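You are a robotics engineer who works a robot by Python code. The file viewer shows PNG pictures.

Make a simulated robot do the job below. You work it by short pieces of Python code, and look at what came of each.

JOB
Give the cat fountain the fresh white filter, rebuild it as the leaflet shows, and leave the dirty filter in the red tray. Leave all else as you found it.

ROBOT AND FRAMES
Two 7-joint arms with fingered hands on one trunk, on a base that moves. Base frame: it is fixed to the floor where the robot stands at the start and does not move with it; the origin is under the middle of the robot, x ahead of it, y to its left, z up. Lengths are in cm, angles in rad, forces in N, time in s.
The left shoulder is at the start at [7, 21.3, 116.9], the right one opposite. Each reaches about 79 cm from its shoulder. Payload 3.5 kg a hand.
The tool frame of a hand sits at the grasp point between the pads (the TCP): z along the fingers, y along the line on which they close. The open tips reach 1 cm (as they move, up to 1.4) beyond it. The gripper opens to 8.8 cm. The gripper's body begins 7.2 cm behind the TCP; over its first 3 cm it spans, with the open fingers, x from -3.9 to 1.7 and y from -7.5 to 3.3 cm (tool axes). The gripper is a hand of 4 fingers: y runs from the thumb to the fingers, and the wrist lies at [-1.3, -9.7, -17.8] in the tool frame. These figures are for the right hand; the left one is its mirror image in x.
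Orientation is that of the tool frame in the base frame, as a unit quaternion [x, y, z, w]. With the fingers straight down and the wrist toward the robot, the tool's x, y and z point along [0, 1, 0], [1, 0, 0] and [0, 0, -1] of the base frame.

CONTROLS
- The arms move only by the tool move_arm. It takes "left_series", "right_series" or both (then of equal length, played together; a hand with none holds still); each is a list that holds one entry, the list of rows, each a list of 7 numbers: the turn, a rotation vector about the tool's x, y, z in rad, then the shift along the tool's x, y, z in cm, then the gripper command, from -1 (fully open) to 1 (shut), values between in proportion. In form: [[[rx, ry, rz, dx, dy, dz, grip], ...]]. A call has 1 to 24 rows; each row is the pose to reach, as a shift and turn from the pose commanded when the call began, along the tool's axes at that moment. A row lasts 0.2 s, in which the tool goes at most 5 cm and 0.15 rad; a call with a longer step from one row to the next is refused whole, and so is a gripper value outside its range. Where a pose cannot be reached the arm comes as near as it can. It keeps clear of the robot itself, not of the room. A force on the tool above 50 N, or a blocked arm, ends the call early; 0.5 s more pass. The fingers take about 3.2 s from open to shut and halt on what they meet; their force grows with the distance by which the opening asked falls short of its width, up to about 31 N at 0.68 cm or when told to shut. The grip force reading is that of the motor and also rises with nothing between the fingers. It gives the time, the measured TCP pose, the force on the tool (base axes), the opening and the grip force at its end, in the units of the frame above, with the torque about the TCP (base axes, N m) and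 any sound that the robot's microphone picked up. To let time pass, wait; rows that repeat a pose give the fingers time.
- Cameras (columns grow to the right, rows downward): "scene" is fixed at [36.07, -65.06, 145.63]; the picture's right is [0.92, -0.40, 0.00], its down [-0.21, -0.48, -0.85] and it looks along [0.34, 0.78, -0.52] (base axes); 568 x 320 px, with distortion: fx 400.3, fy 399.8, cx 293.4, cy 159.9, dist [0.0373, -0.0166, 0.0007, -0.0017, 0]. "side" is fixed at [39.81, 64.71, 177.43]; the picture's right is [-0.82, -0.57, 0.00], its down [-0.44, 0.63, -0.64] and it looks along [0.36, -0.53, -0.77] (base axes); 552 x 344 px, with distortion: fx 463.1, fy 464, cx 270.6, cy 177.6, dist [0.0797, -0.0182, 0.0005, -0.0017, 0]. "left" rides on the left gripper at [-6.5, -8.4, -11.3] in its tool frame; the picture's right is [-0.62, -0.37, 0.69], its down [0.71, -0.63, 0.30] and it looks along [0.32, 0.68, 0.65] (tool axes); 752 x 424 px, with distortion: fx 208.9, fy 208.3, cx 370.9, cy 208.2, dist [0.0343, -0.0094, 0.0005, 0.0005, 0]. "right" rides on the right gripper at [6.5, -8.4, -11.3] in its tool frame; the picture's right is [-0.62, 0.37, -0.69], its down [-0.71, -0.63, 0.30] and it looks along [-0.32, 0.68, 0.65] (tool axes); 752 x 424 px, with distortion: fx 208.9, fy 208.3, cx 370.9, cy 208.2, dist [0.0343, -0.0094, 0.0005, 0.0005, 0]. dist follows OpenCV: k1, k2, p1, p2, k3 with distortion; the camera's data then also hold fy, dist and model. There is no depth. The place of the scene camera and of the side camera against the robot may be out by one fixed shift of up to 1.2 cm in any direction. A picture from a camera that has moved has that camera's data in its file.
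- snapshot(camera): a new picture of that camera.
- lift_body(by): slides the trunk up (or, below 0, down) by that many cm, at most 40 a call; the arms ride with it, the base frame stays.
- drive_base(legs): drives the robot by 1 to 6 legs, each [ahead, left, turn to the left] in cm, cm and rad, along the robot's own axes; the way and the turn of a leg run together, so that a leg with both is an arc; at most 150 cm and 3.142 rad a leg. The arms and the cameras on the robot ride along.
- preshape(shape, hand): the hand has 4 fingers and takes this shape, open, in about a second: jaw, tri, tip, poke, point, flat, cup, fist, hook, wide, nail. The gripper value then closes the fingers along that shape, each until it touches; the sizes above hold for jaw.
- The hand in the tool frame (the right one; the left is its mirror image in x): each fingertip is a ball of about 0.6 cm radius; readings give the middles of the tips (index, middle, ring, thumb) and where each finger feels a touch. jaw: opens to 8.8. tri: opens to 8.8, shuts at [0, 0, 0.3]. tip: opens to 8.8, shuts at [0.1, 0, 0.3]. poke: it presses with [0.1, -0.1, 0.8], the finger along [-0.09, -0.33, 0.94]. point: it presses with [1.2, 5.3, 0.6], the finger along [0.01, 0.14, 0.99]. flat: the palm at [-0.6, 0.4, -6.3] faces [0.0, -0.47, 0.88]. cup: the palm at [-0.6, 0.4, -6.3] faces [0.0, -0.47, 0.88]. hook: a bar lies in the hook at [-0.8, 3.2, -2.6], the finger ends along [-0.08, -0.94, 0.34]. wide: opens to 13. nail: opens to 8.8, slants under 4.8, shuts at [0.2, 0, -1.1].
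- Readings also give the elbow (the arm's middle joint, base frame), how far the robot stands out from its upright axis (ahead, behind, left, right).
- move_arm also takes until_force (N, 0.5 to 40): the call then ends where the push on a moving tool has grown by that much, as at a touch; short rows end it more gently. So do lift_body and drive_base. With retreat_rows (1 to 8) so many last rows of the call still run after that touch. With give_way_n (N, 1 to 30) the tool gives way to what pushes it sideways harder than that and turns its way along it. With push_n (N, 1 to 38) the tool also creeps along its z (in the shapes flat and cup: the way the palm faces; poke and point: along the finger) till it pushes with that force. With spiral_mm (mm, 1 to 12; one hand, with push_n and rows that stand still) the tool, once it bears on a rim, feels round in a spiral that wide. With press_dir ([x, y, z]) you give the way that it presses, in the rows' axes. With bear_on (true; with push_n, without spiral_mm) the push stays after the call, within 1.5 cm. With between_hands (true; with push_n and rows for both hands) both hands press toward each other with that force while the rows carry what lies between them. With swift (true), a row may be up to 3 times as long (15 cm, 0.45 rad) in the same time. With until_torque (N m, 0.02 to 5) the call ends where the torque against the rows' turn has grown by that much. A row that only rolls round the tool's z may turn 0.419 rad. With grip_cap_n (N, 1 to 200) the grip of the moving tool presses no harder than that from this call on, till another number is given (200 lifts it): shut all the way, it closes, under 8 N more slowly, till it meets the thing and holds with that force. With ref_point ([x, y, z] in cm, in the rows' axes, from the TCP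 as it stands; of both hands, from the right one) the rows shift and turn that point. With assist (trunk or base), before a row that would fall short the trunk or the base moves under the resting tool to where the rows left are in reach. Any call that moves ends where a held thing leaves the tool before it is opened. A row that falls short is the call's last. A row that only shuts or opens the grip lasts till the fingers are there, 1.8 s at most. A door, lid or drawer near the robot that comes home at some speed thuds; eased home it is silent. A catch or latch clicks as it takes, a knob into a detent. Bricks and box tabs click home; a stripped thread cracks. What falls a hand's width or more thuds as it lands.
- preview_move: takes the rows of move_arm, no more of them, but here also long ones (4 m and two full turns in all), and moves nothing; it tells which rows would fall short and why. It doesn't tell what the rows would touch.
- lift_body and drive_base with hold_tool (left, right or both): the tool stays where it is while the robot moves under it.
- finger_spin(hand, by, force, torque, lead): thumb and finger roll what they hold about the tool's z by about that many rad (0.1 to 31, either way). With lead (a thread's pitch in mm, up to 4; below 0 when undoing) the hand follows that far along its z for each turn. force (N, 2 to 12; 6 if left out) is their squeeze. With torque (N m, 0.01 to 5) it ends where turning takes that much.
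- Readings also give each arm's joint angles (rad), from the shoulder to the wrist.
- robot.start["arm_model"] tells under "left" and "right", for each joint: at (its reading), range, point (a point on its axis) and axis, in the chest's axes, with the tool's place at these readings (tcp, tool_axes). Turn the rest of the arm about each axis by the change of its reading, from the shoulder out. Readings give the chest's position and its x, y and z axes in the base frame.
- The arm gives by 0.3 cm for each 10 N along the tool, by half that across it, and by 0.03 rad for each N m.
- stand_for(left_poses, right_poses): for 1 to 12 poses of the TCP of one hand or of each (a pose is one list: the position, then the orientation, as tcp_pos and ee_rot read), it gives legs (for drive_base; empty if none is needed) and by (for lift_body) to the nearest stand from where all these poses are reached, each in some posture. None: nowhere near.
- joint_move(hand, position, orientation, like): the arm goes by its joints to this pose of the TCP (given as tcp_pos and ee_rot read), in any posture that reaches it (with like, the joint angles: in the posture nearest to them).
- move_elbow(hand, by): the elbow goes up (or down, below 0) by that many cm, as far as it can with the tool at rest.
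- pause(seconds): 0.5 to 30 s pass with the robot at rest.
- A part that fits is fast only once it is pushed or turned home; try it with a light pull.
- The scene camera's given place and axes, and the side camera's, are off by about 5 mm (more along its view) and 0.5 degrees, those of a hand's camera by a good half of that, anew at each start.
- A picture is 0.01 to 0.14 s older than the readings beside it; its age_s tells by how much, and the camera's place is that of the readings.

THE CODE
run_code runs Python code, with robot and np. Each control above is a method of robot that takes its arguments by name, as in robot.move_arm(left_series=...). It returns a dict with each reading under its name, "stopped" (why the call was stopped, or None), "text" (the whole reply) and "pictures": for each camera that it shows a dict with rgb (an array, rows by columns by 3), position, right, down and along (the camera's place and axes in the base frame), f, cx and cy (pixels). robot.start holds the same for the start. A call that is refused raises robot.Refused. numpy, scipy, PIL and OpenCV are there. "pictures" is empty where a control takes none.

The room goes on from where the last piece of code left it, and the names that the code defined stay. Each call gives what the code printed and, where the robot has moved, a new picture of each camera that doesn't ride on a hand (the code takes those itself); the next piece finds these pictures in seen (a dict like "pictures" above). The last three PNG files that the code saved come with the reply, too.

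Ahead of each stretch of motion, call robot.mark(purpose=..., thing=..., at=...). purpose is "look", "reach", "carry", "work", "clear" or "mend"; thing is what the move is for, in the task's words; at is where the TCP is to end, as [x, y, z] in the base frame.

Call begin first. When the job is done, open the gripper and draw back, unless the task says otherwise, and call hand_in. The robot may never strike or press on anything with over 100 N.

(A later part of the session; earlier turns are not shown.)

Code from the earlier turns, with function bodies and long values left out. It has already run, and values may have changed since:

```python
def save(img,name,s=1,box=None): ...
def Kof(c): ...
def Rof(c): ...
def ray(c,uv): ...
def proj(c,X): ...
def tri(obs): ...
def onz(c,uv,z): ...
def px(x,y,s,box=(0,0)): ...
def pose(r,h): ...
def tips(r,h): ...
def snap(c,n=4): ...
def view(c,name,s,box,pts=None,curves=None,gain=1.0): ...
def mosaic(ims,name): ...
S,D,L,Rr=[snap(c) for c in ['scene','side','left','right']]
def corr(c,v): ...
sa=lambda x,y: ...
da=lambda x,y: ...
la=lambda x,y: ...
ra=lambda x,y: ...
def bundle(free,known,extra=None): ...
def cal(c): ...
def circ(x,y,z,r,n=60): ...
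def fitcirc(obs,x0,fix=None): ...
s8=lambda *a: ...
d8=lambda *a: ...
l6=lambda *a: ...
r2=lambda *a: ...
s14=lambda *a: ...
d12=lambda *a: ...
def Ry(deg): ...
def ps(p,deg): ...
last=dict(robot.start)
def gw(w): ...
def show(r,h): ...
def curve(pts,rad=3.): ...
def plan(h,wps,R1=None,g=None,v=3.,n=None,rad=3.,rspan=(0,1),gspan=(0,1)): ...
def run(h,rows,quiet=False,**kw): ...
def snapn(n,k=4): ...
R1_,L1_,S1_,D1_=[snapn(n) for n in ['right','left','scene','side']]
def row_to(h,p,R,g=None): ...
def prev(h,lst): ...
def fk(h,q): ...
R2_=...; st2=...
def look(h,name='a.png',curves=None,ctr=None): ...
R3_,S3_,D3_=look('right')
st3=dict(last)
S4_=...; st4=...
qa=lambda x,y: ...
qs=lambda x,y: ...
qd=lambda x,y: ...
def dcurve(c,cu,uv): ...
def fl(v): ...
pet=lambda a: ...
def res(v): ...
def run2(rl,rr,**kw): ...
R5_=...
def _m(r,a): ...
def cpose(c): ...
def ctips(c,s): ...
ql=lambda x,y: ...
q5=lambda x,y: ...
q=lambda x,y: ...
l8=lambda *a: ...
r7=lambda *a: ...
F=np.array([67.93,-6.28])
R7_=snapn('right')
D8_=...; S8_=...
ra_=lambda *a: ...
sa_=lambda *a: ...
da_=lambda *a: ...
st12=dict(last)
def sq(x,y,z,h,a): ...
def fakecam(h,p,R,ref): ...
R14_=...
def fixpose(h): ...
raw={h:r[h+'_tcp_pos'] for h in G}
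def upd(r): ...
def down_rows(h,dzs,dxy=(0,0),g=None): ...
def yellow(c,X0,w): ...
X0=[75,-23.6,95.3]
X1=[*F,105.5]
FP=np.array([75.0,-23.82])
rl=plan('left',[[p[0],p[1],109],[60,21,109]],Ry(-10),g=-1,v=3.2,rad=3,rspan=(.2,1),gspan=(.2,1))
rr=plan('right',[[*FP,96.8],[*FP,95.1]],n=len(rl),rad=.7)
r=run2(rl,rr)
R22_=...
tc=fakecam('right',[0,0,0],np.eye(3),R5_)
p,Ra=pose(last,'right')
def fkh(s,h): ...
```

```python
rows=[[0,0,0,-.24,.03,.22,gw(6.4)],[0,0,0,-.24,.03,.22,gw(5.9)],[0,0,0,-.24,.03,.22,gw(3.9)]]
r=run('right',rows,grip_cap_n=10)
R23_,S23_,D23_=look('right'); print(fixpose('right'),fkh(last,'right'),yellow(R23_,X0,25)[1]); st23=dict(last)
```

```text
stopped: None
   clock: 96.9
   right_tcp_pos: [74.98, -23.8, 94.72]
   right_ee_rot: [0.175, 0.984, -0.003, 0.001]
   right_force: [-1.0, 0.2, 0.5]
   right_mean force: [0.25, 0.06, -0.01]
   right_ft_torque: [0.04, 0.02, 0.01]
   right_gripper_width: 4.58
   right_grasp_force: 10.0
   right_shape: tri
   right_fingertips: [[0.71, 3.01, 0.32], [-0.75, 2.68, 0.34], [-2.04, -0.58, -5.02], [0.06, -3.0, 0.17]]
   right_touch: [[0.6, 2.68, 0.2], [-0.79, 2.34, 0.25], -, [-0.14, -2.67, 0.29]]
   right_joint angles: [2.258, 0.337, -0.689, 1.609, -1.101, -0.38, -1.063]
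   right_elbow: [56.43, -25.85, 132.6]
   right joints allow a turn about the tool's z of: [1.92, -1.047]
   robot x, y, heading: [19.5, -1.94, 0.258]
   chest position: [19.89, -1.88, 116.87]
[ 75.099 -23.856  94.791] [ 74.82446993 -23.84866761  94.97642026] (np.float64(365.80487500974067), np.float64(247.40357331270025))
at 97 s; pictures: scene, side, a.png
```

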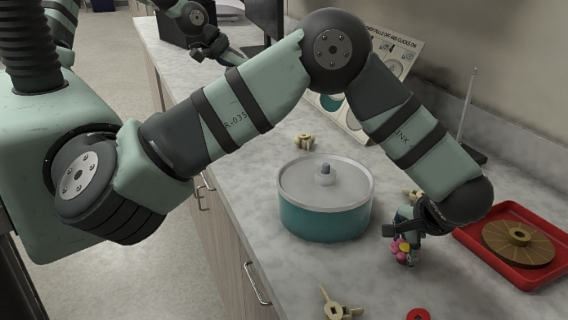

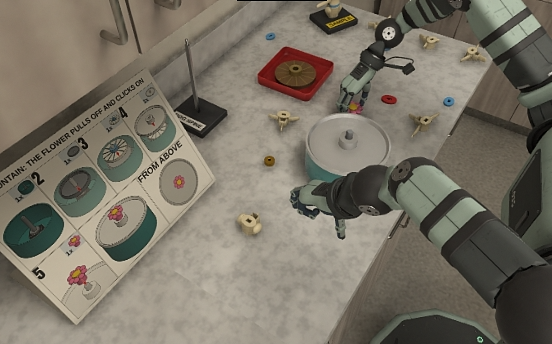

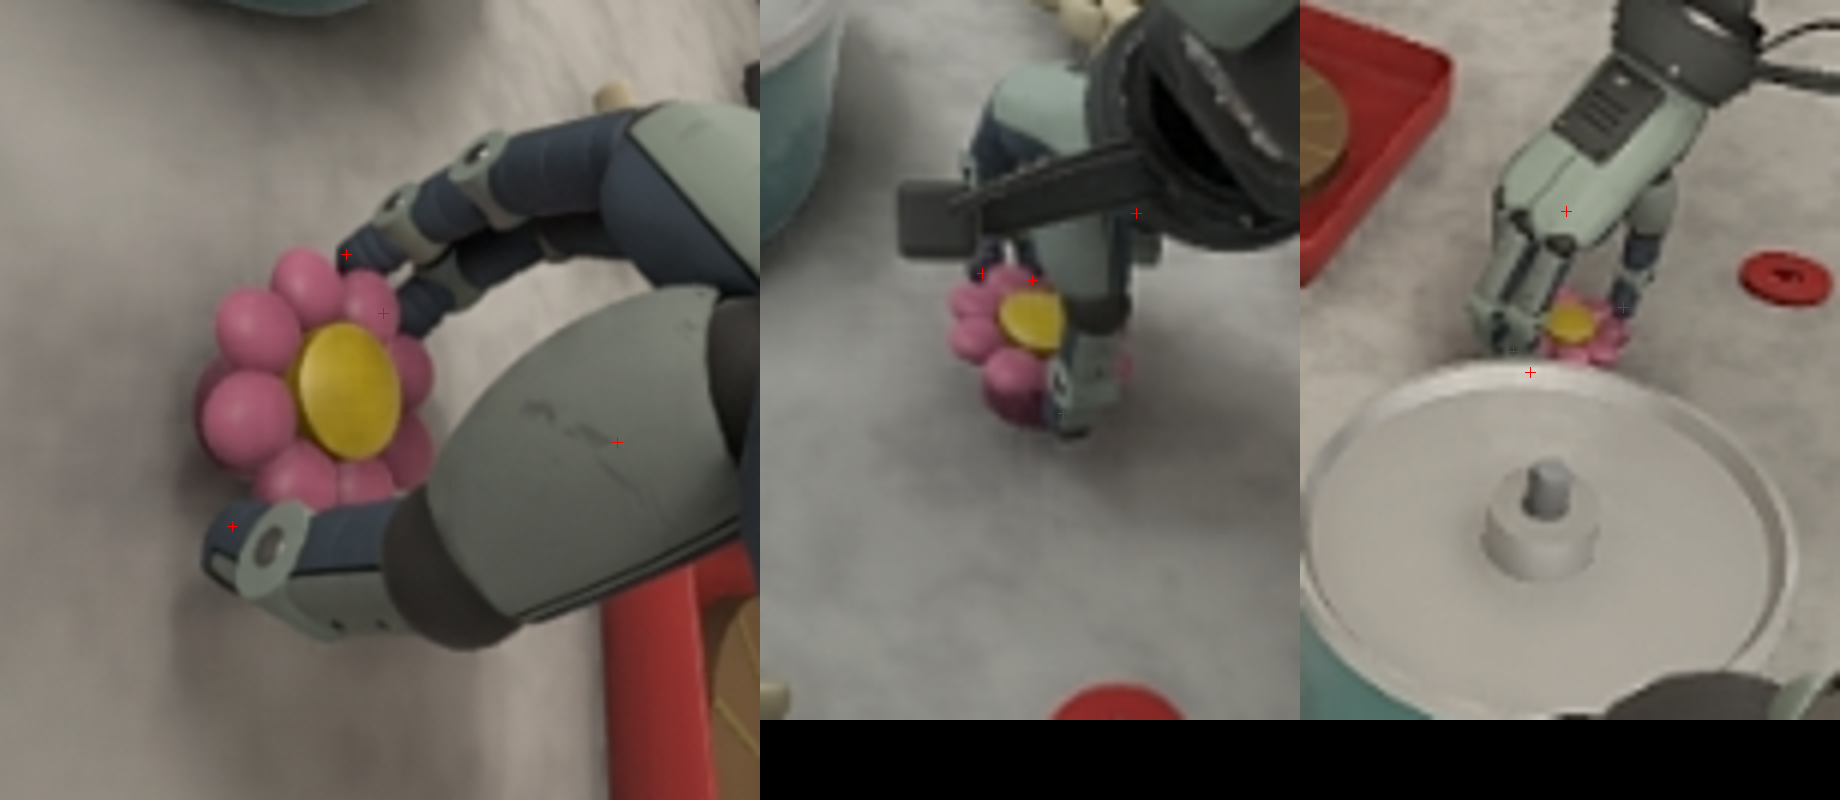

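```python
robot.mark(purpose='carry',thing='flower',at=[*F,105.3])
p,_=pose(last,'right')
r=run('right',plan('right',[p+[0,0,2.0]],n=4))
R24_,S24_,D24_=look('right'); print(fixpose('right'),yellow(R24_,p+[0,0,2.2],25)[1])
```

```text
stopped: None
   clock: 98.2
   right_tcp_pos: [75.22, -23.82, 96.68]
   right_ee_rot: [0.176, 0.984, -0.004, 0.0]
   right_force: [-0.4, -0.4, -0.3]
   right_ft_torque: [0.02, -0.06, -0.03]
   right_gripper_width: 4.58
   right_grasp_force: 9.9
   right_shape: tri
   right_fingertips: [[0.73, 3.11, 0.43], [-0.75, 2.68, 0.34], [-2.08, -0.34, -5.56], [0.02, -3.02, 0.31]]
   right_touch: [[0.63, 2.8, 0.23], [-0.8, 2.47, 0.18], -, [-0.2, -2.51, 0.23]]
   right_joint angles: [2.306, 0.328, -0.705, 1.609, -1.11, -0.419, -1.033]
   right_elbow: [55.82, -25.87, 133.28]
   right joints allow a turn about the tool's z of: [1.745, -0.873]
   robot x, y, heading: [19.5, -1.94, 0.258]
   chest position: [19.89, -1.88, 116.87]
[ 75.195 -23.881  96.716] (np.float64(365.8966360930556), np.float64(247.3144343038294))
at 98 s; pictures: scene, side, a.png
```

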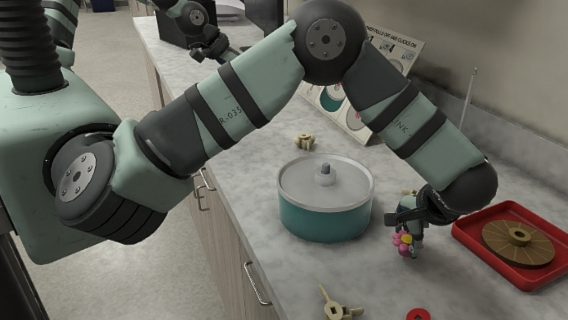

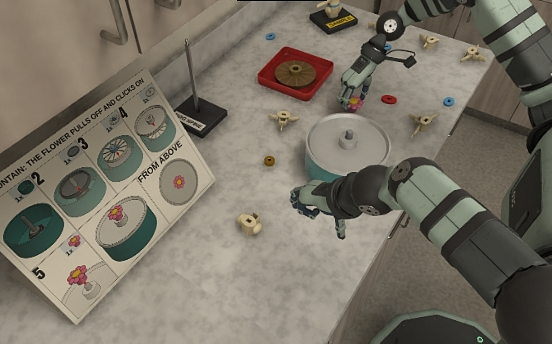

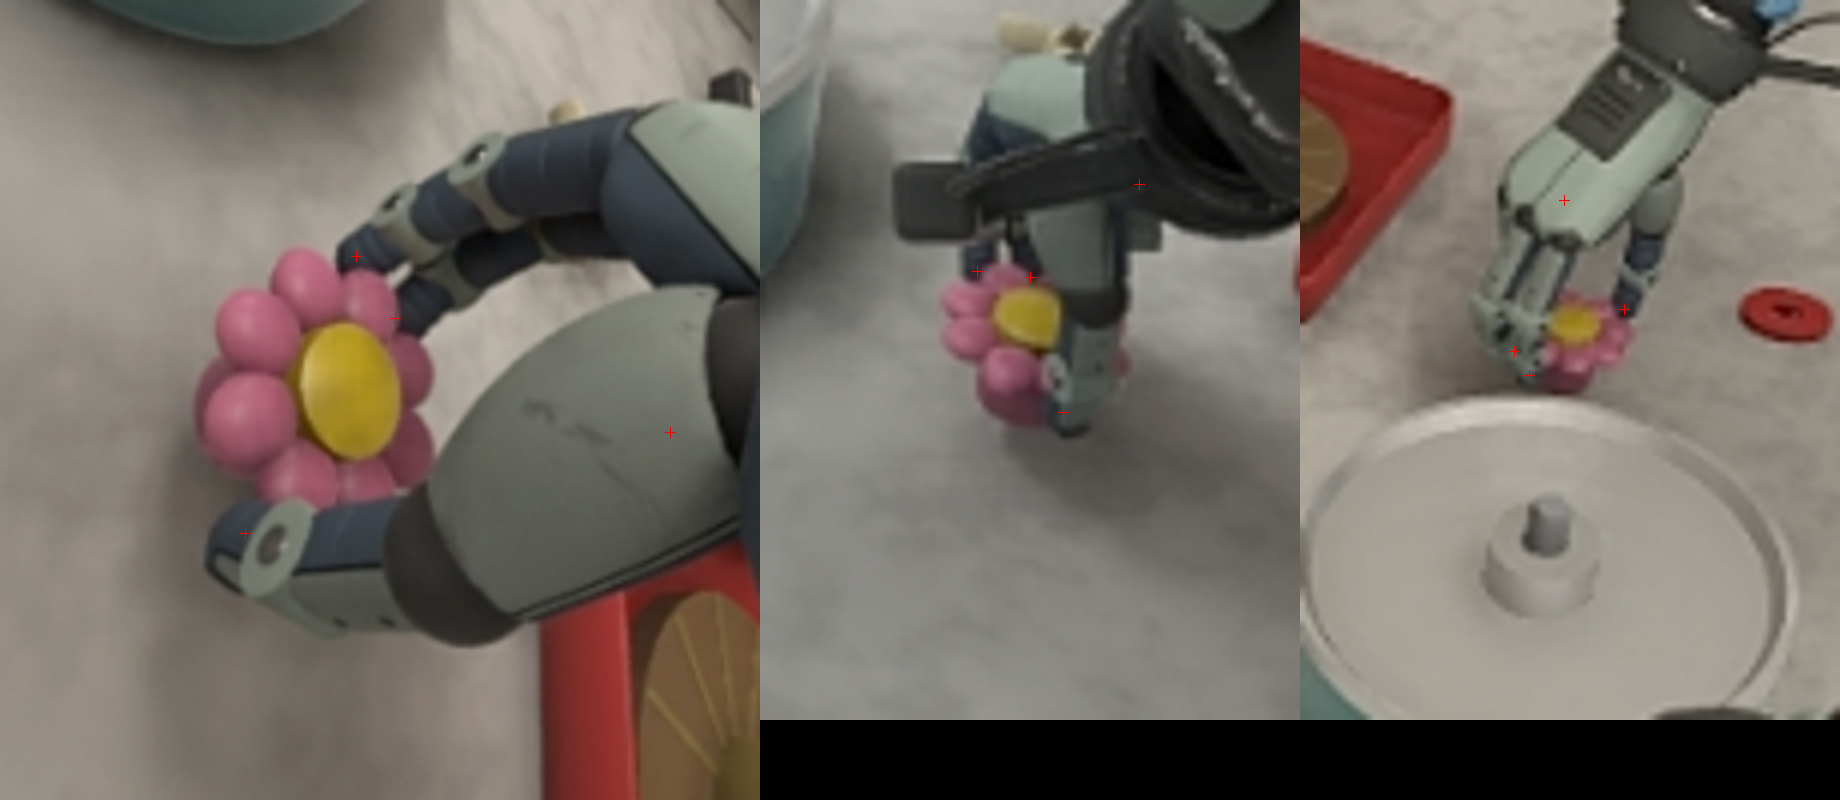

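```python
p,_=pose(last,'right'); tg=[67.93,-6.26]
rows=plan('right',[[p[0],p[1],109],[*tg,109],[*tg,107.6]],Ry(63),v=2.8,rad=[7,1.2])
pv=robot.preview_move(right_series=[rows]); print(len(rows),pv['text'])
if 'every row' in pv['text']:
    r=run('right',rows); p=fixpose('right')
    R25_,S25_,D25_=look('right'); X2=p+[0,0,.2]
    print(p,fkh(last,'right'),yellow(R25_,X2,25)[1],tri([yellow(S25_,X2,10),yellow(D25_,X2,10)]))
    cv_=[circ(67.93,-6.24,p[2]-2.5,1.32,24),circ(67.93,-6.24,p[2]+.2,1.2,24),circ(67.93,-6.24,104.3,.55,12),circ(67.93,-6.24,102.4,.8,12)]
    mosaic([view(cal(R25_),None,6,(280,195,400,305),None,cv_,gain=1.3),view(cal(S25_),None,13,(307,135,349,187),None,cv_,gain=1.3),view(cal(D25_),None,13,(331,103,373,155),None,cv_,gain=1.3)],'b.png')
```

```text
15 every row is in reach
right fingertips at the last pose, as now bent (base frame): [[68.7, -3.2, 107.3], [69.8, -4.2, 107.4], [69.6, -7.6, 113.2], [66.5, -8.9, 107.4]]
stopped: None
   clock: 102.3
   right_tcp_pos: [67.88, -6.22, 107.81]
   right_ee_rot: [0.233, 0.972, 0.0, -0.001]
   right_force: [0.2, 0.6, -0.8]
   right_ft_torque: [0.0, -0.02, -0.01]
   right_gripper_width: 4.6
   right_grasp_force: 9.1
   right_shape: tri
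   right_fingertips: [[0.73, 3.11, 0.43], [-0.75, 2.68, 0.34], [-2.08, -0.34, -5.56], [0.02, -3.02, 0.31]]
   right_touch: [[0.57, 2.78, 0.2], [-0.85, 2.4, 0.14], -, [-0.08, -2.63, 0.34]]
   right_joint angles: [2.728, -0.232, -0.536, 2.065, -1.047, -0.255, -0.634]
   right_elbow: [44.03, -11.86, 142.45]
   right joints allow a turn about the tool's z of: [0.175, -1.396]
   robot x, y, heading: [19.5, -1.94, 0.258]
   chest position: [19.84, -1.84, 116.73]
[ 67.969  -6.347 107.816] [ 67.62074638  -6.49370956 107.79178905] (np.float64(365.6906197959513), np.float64(246.98860006723532)) (array([ 67.83,  -5.97, 108.14]), [[0.7, -0.4], [0.4, 0.5]])
at 102 s; pictures: scene, side, a.png, b.png
```

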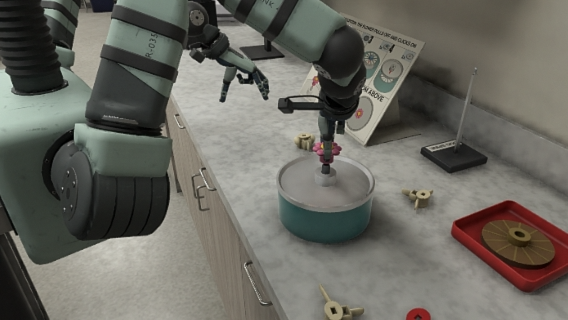

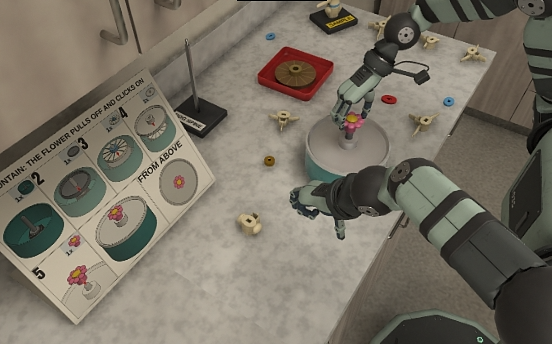

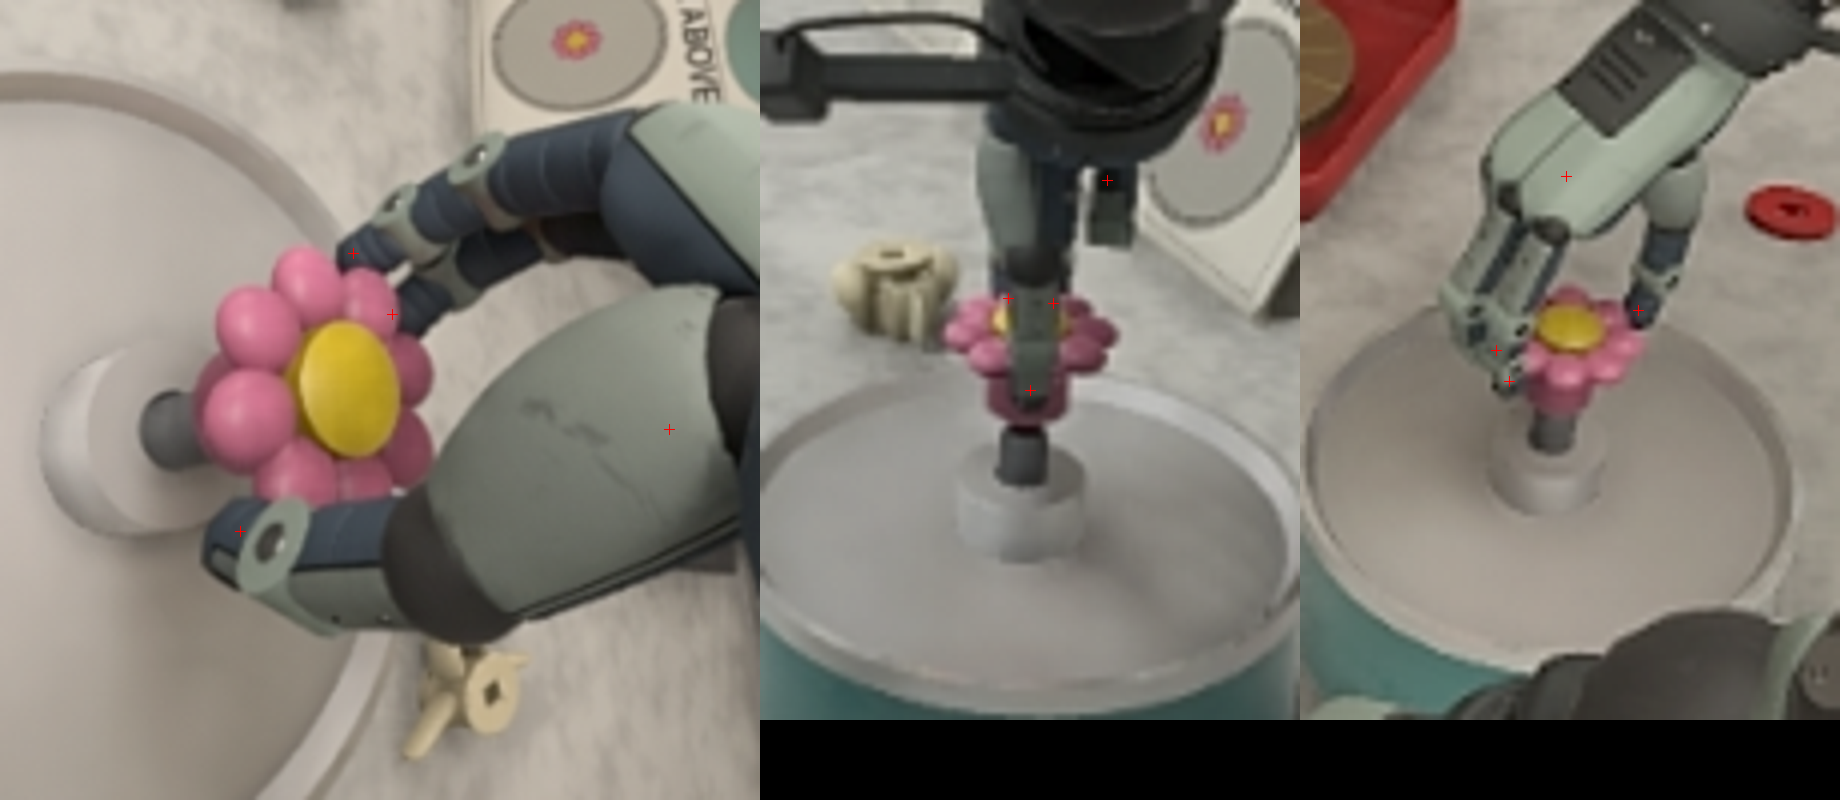

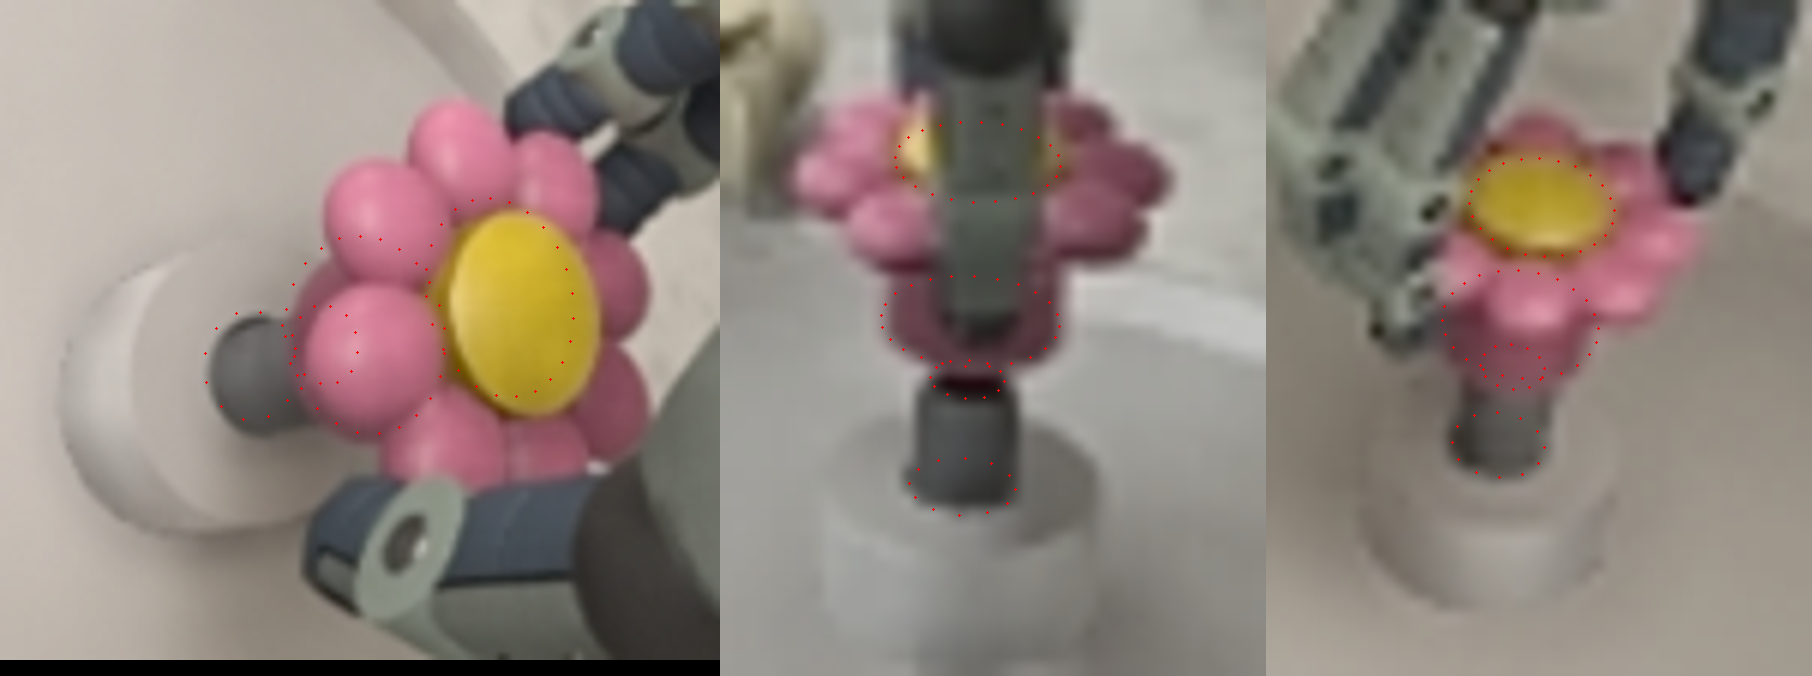

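```python
robot.mark(purpose='work',thing='flower',at=[*F,105.25])
dz=[.3,.6,.85,1.1,1.35,1.6,1.85,2.1,2.3,2.45,2.6,2.72,2.84,2.96,3.08]
r=run('right',down_rows('right',dz,(-.1,.02)),until_force=11); p=fixpose('right')
R26_,S26_,D26_=look('right'); print(p,fkh(last,'right'),yellow(R26_,p,25)[1])
mosaic([view(cal(k),None,11,(307,140,349,192),gain=1.3) for k in (S3_,S26_)]+[view(cal(k),None,11,(331,108,373,160),gain=1.3) for k in (D3_,D26_)],'b.png')
```

```text
stopped: None
   clock: 105.8
   right_tcp_pos: [67.6, -6.17, 104.6]
   right_ee_rot: [0.234, 0.972, -0.001, -0.001]
   right_force: [-3.4, -2.0, -0.6]
   right_ft_torque: [-0.05, 0.04, -0.09]
   right_gripper_width: 4.01
   right_grasp_force: 8.5
   right_shape: tri
   right_fingertips: [[0.75, 2.69, 0.29], [-0.68, 2.28, 0.29], [-2.08, -0.34, -5.56], [0.22, -2.68, 0.24]]
   right_touch: [[0.54, 2.6, -0.18], [-0.47, 2.39, -0.13], -, [0.05, -2.49, -0.22]]
   right_joint angles: [2.658, -0.229, -0.518, 2.1, -1.021, -0.169, -0.693]
   right_elbow: [45.68, -11.44, 141.53]
   right joints allow a turn about the tool's z of: [0.175, -1.571]
   robot x, y, heading: [19.5, -1.94, 0.258]
   chest position: [19.85, -1.8, 116.87]
   heard: snap
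[ 67.691  -6.218 104.619] [ 67.54689377  -6.23488227 104.80166987] (np.float64(372.5510575059966), np.float64(247.97622801903748))
at 106 s; pictures: scene, side, a.png, b.png
```

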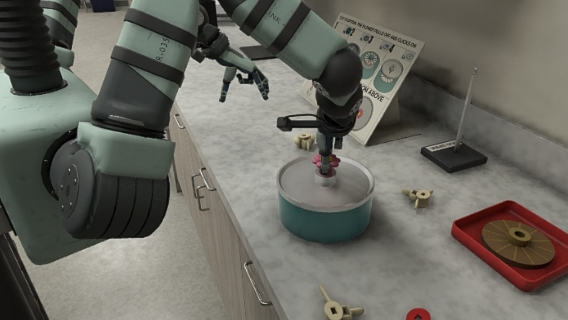

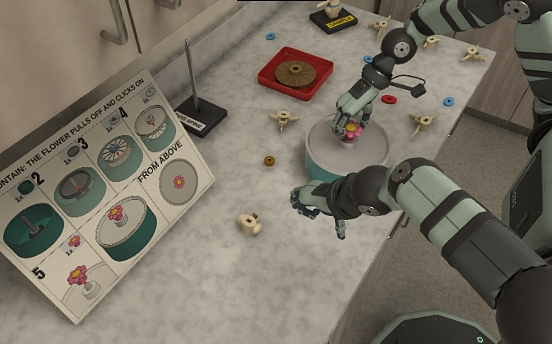

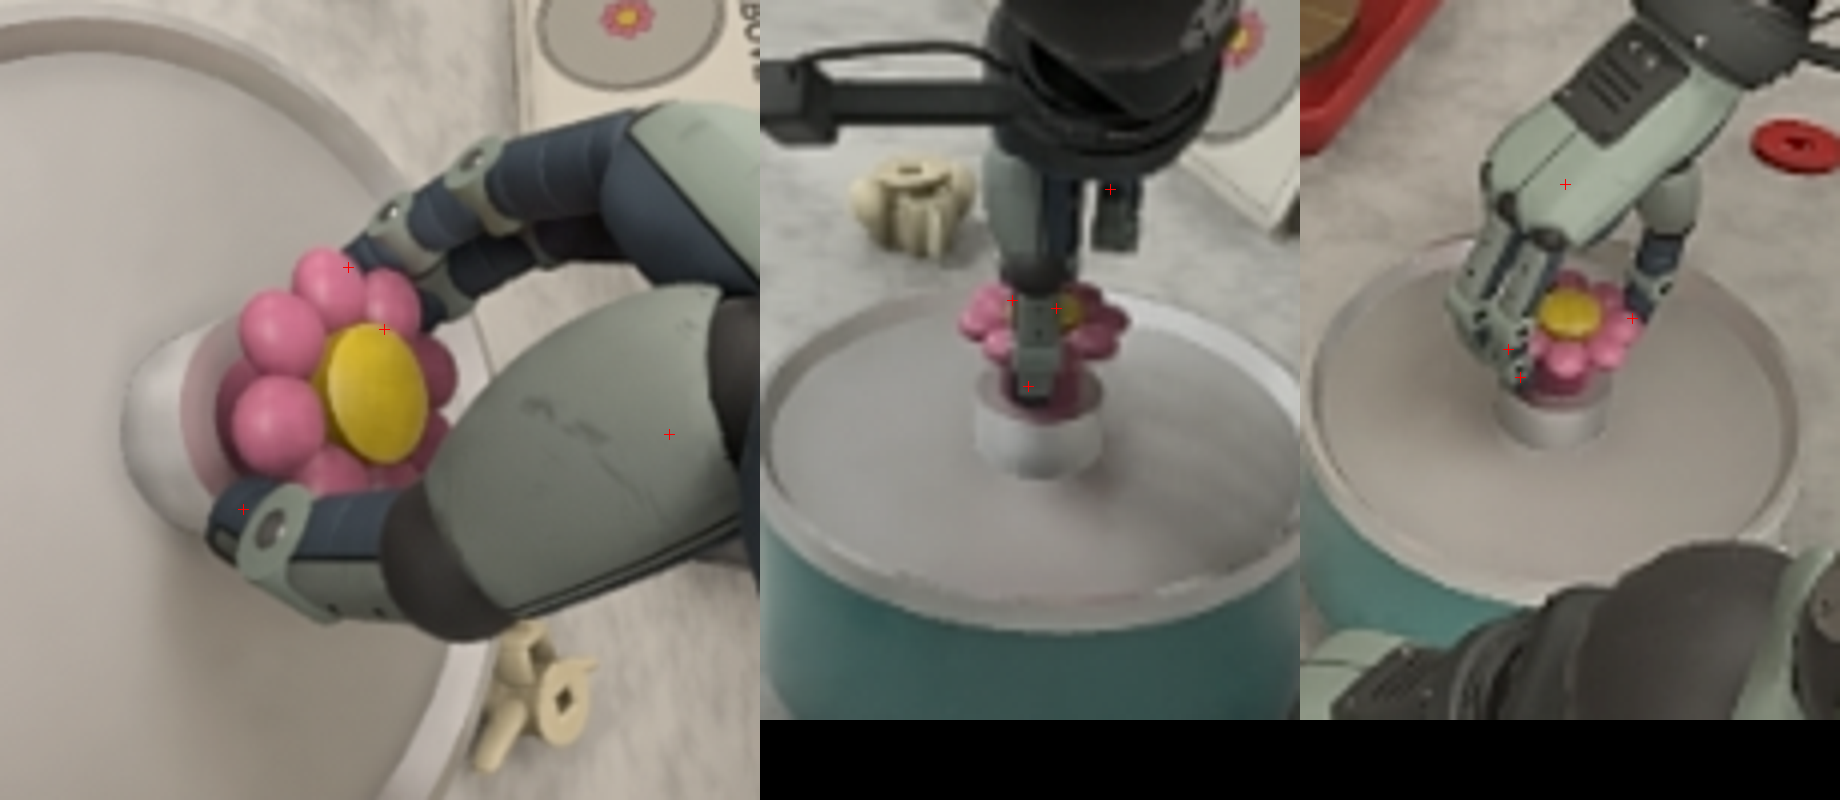

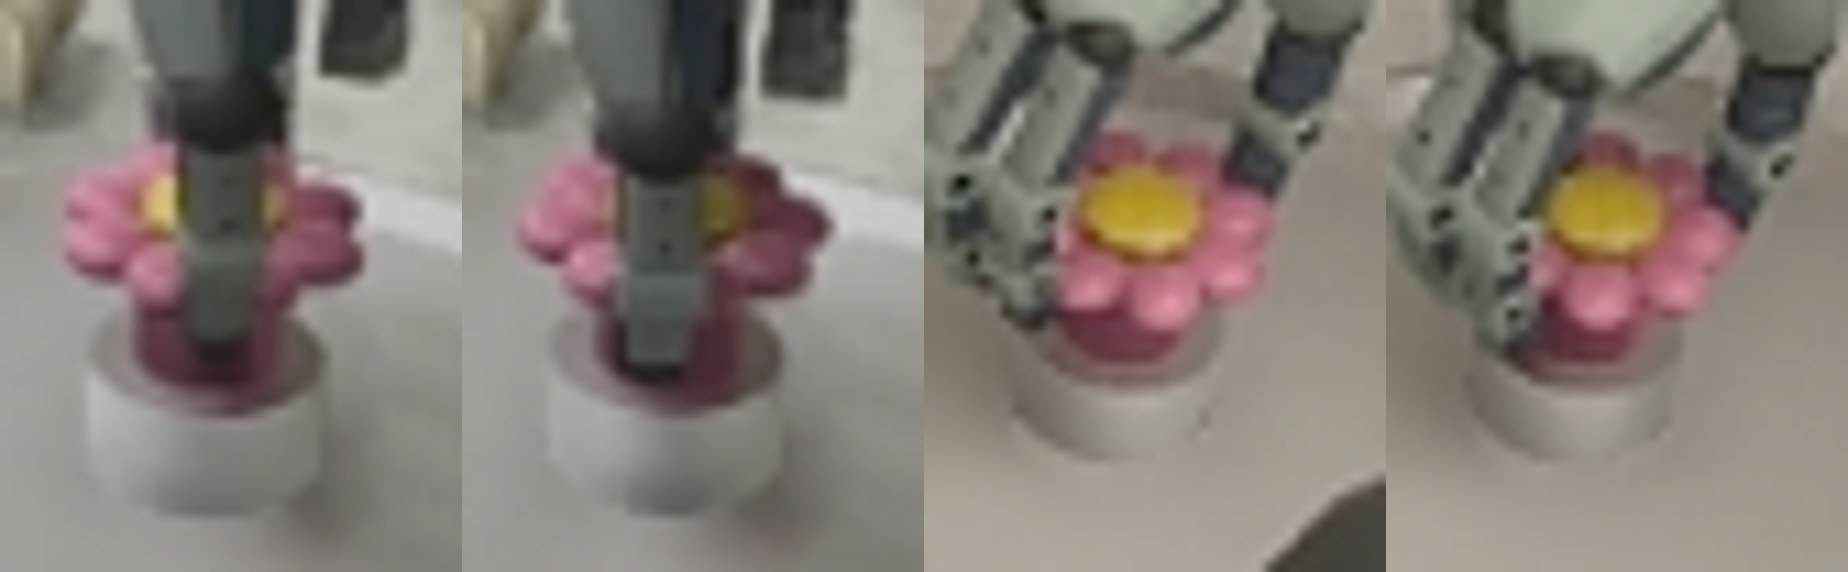

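```python
r=run('right',down_rows('right',-np.arange(1,8)*.03),until_force=2); p=fixpose('right')
R27_,S27_,D27_=[snapn(n) for n in ['right','scene','side']]; print(p,yellow(D26_,X1,10)[1],yellow(D27_,X1,10)[1],yellow(D3_,X1,10)[1])
mosaic([view(cal(k),None,11,(307,140,349,192),gain=1.3) for k in (S26_,S27_)]+[view(cal(k),None,11,(331,108,373,160),gain=1.3) for k in (D26_,D27_)],'b.png')
```

```text
stopped: stopped in row 6 (right hand): the force on the tool changed by as much as was asked; the commanded pose now lies on the row's line, as far along as the tool got
   clock: 107.5
   right_tcp_pos: [67.55, -6.24, 104.35]
   right_ee_rot: [0.236, 0.972, -0.004, -0.004]
   right_force: [-3.1, -2.2, -0.8]
   right_ft_torque: [-0.01, 0.02, -0.09]
   right_gripper_width: 3.83
   right_grasp_force: 7.6
   right_shape: tri
   right_fingertips: [[0.68, 2.62, 0.27], [-0.76, 2.3, 0.34], [-2.12, -0.28, -5.47], [0.06, -2.65, 0.27]]
   right_touch: [[0.54, 2.57, -0.4], [-0.64, 2.48, -0.27], -, [-0.17, -2.5, -0.3]]
   right_joint angles: [2.658, -0.232, -0.517, 2.103, -1.018, -0.173, -0.686]
   right_elbow: [45.47, -11.6, 141.4]
   right joints allow a turn about the tool's z of: [0.175, -1.571]
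   robot x, y, heading: [19.5, -1.94, 0.258]
   chest position: [19.86, -1.8, 116.87]
   stopped in row 6 (right hand): the force on the tool changed by as much as was asked; the commanded pose now lies on the row's line, as far along as the tool got
[ 67.653  -6.234 104.439] (np.float64(350.1404270600841), np.float64(126.94650083025309)) (np.float64(350.43036974254943), np.float64(127.06712726600254)) (np.float64(350.0554736528804), np.float64(126.96319265574844))
at 107 s; pictures: scene, side, b.png
```

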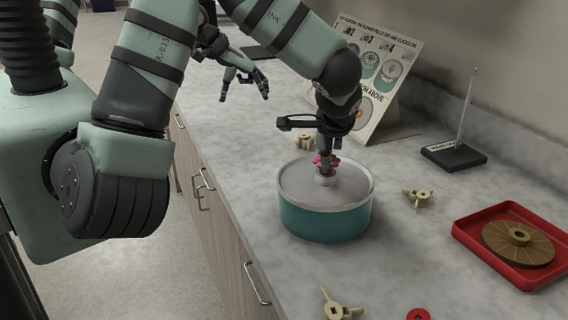

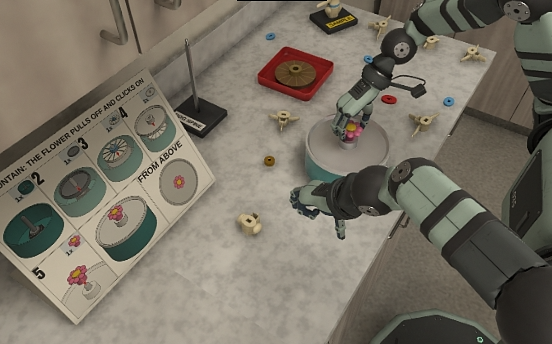

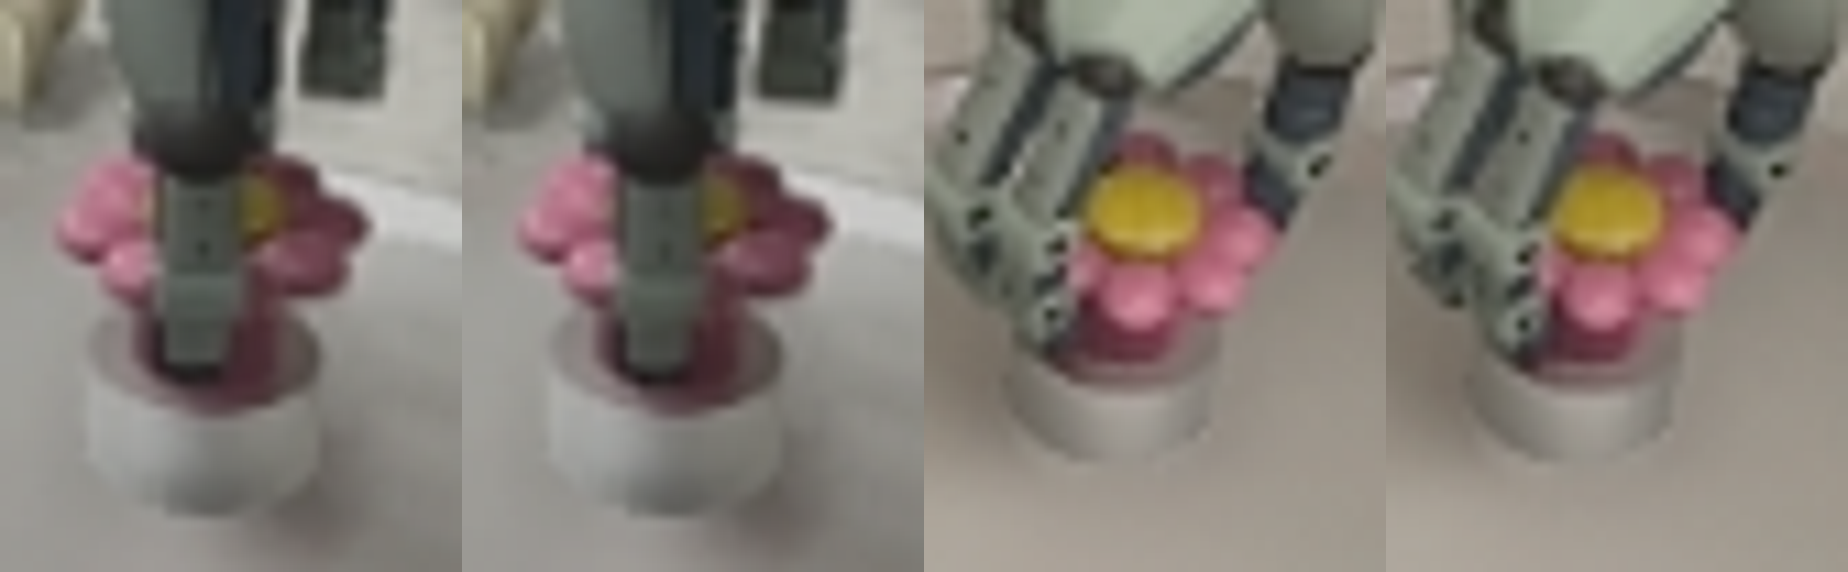

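```python
robot.mark(purpose='clear',thing='flower',at=[72,-26,111])
r=run('right',[[0,0,0,0,0,0,gw(7.4)]],quiet=True); p=fixpose('right')
if r['right_gripper_width']>6.9:
    rows=plan('right',[[p[0]+.15,p[1],110.5],[72,-26,111]],Ry(45),g=-1,v=3,rad=2.5,rspan=(.25,1))
    pv=robot.preview_move(right_series=[rows]); print(pv['text'])
    if 'every row' in pv['text']: r=run('right',rows)
Se,De=snapn('scene'),snapn('side')
print(tri([yellow(S,X1,10),yellow(D,X1,10)]),tri([yellow(Se,X1,10),yellow(De,X1,10)]))
mosaic([view(cal(k),None,7,(270,140,385,250),gain=1.2) for k in (S,Se)],'a.png')
mosaic([view(cal(k),None,2.5,(200,0,568,320),gain=1.2) for k in (S,Se)],'b.png')
mosaic([view(cal(k),None,2.2,(100,0,520,344),gain=1.2) for k in (D,De)],'c.png')
```

```text
None [67.54, -6.13, 104.57] [-0.2, 0.4, 1.0] 7.35 0.2 []
every row is in reach
right fingertips at the last pose, as now bent (base frame): [[74.7, -22.5, 110.7], [75.7, -23.6, 110.7], [73.2, -28.1, 115.6], [69.2, -29.3, 110.7]]
stopped: None
   clock: 112.8
   right_tcp_pos: [72.19, -25.94, 110.82]
   right_ee_rot: [0.381, 0.925, 0.006, 0.005]
   right_force: [-0.2, -0.9, 0.2]
   right_ft_torque: [0.01, 0.02, -0.01]
   right_gripper_width: 8.46
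   right_grasp_force: 0.0
   right_shape: tri
   right_fingertips: [[0.81, 4.86, 0.15], [-0.68, 5.05, 0.3], [-2.11, -0.63, -4.69], [-0.01, -5.04, 0.08]]
   right_joint angles: [2.752, 0.134, -0.895, 1.869, -1.023, -0.464, -0.693]
   right_elbow: [45.6, -23.36, 142.97]
   right joints allow a turn about the tool's z of: [0.873, -1.047]
   robot x, y, heading: [19.5, -1.94, 0.258]
   chest position: [19.9, -1.99, 116.89]
(array([ 67.94,  -6.26, 105.43]), [[-0.1, 0.1], [-0.1, -0.1]]) (array([ 67.93,  -6.25, 105.43]), [[-0.1, 0.1], [-0.1, -0.1]])
at 113 s; pictures: scene, side, a.png, b.png, c.png
```

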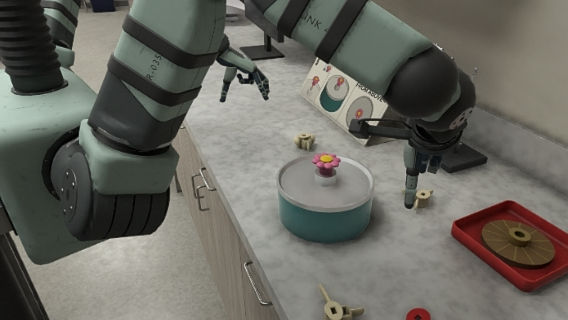

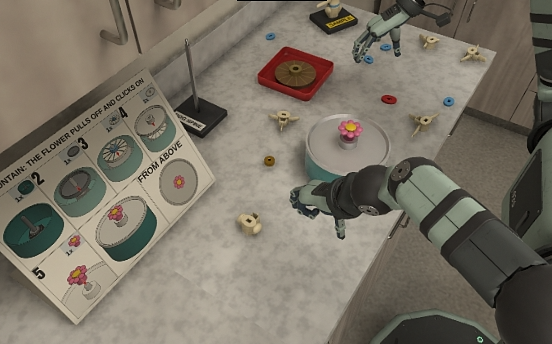

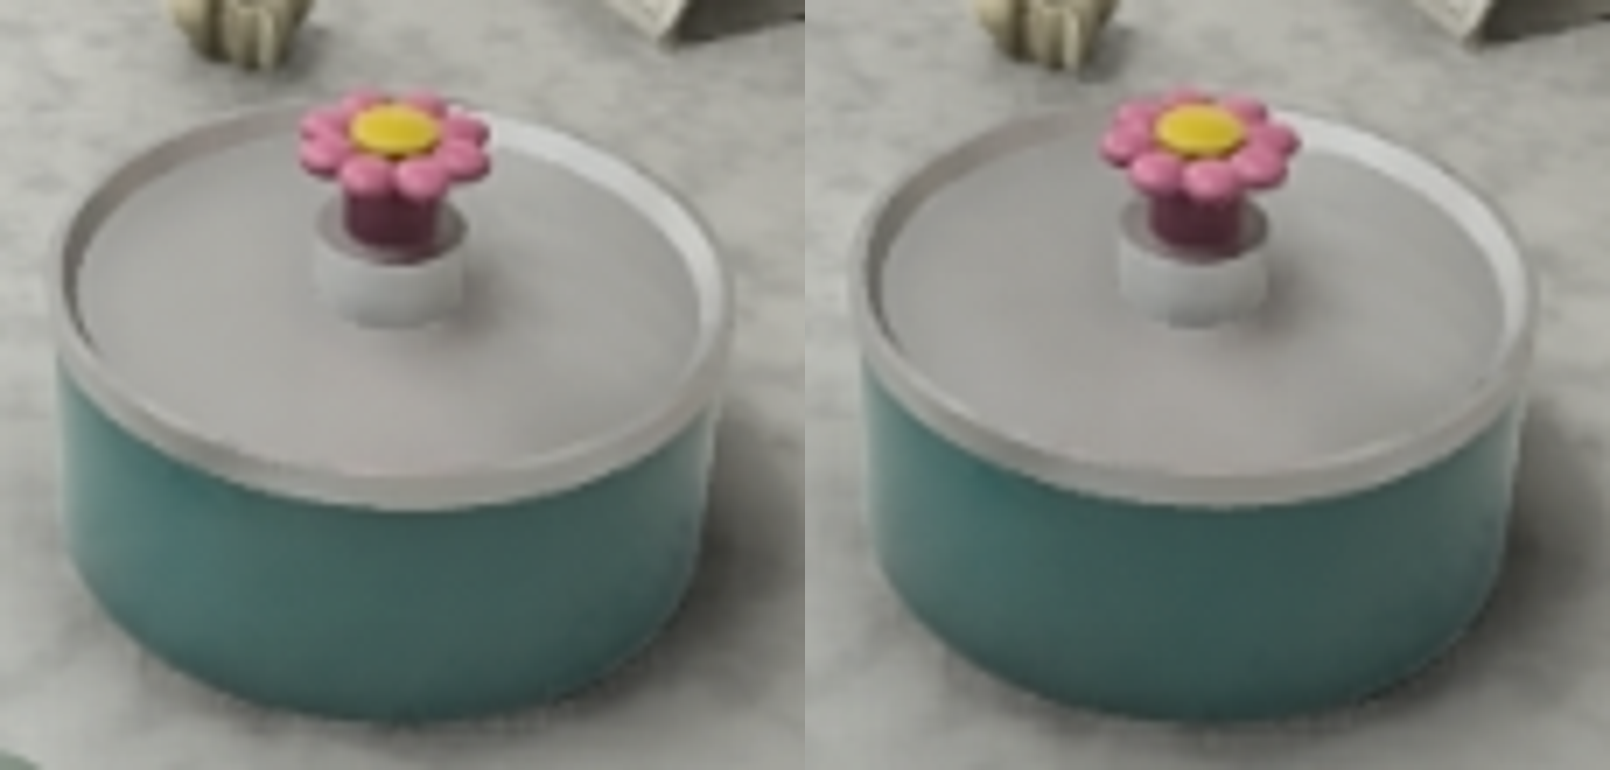

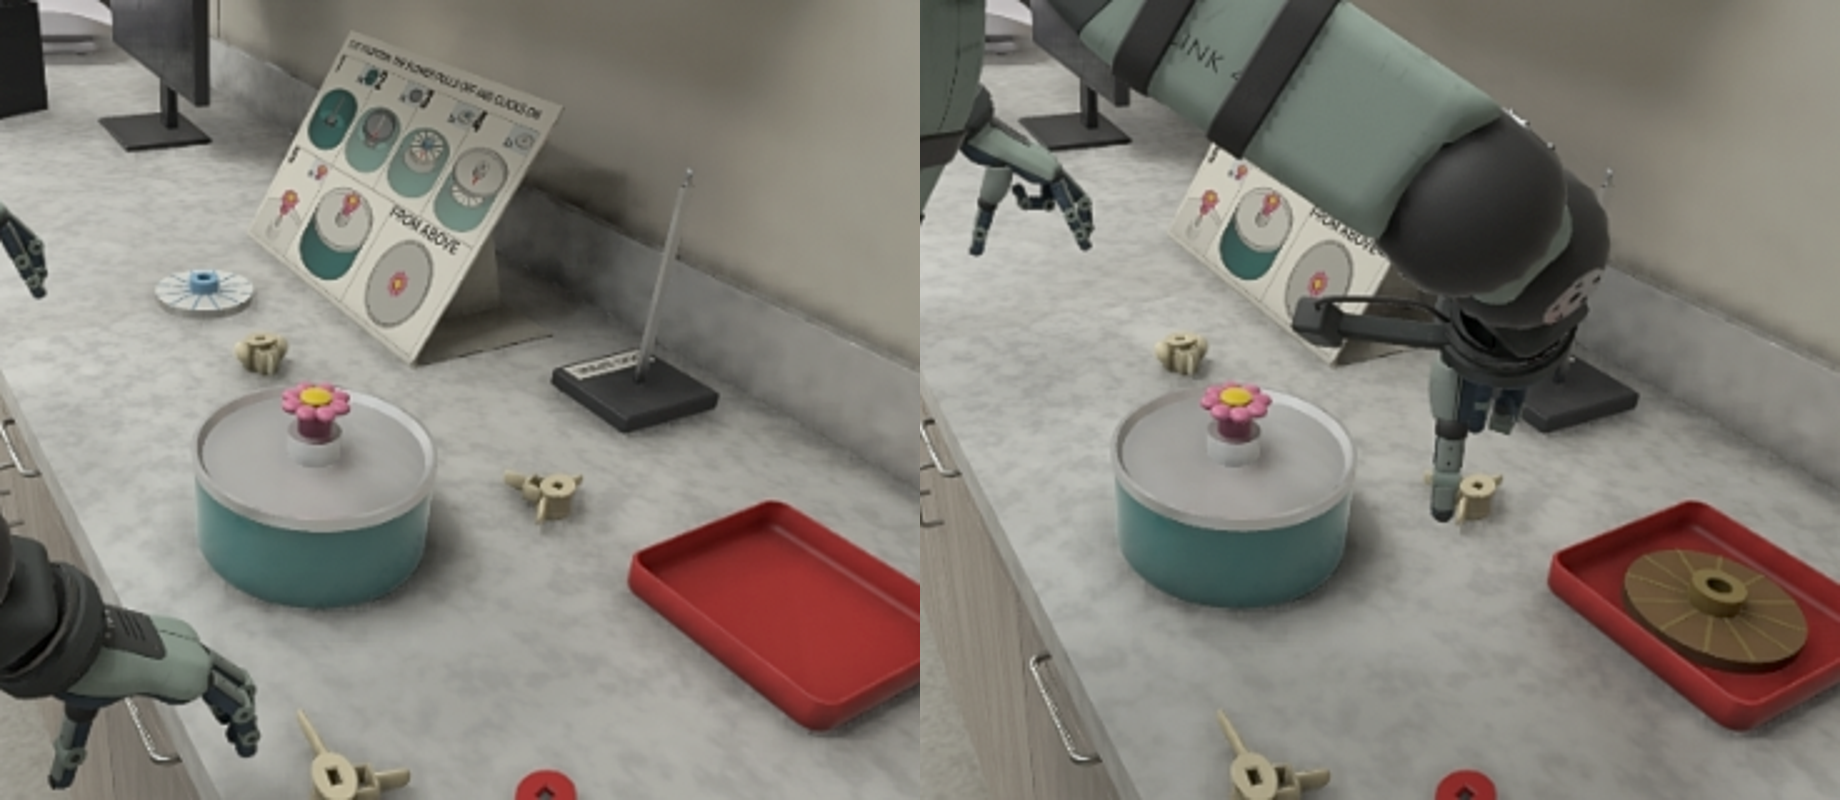

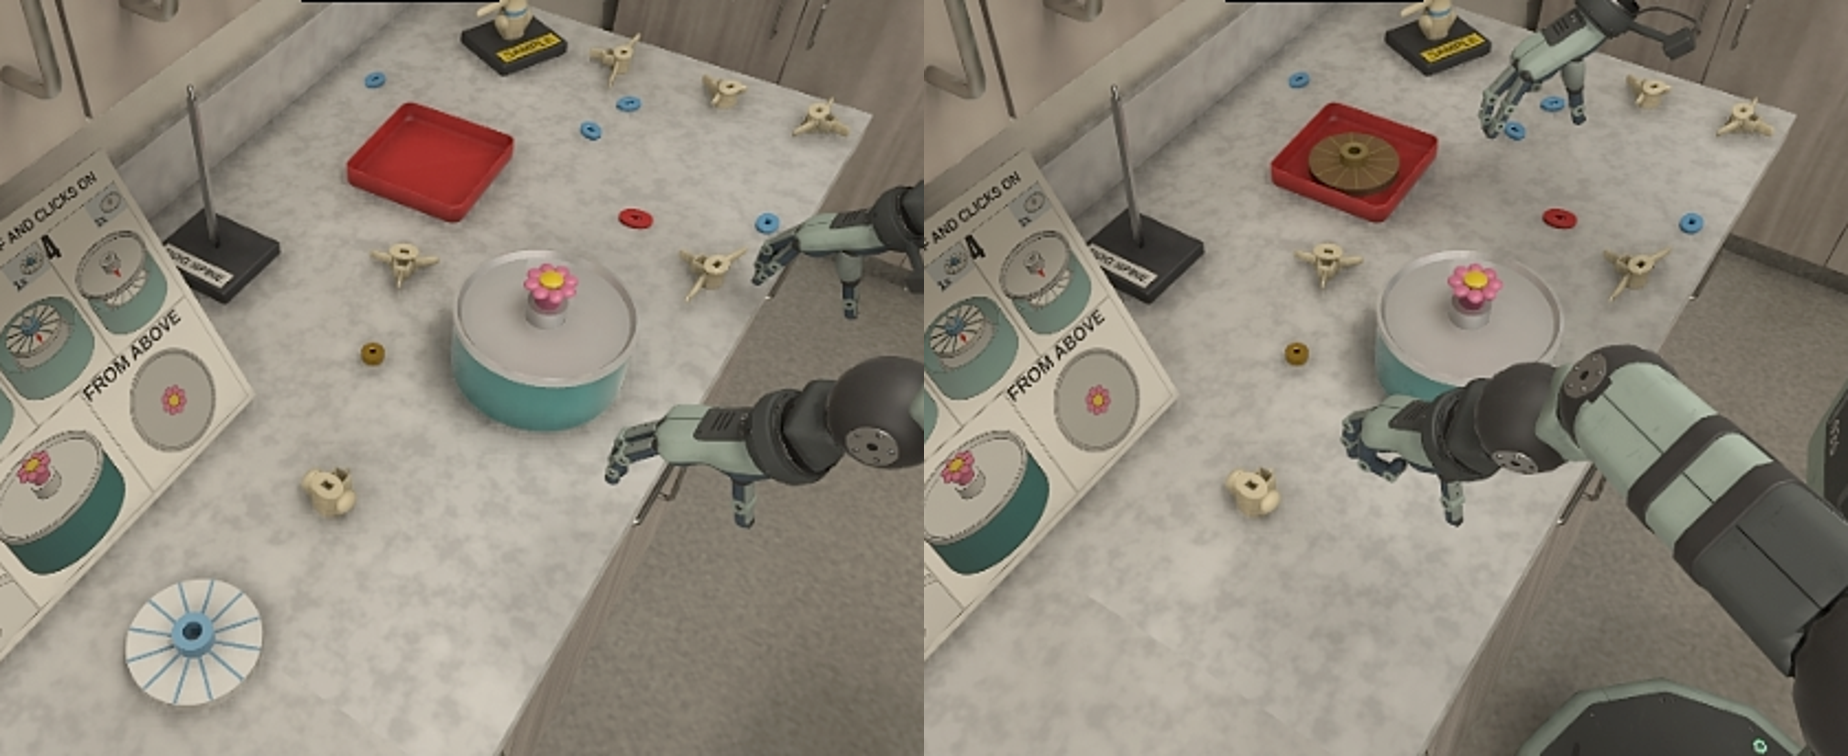

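Request:
hand_in()

```text
Handed in.
```

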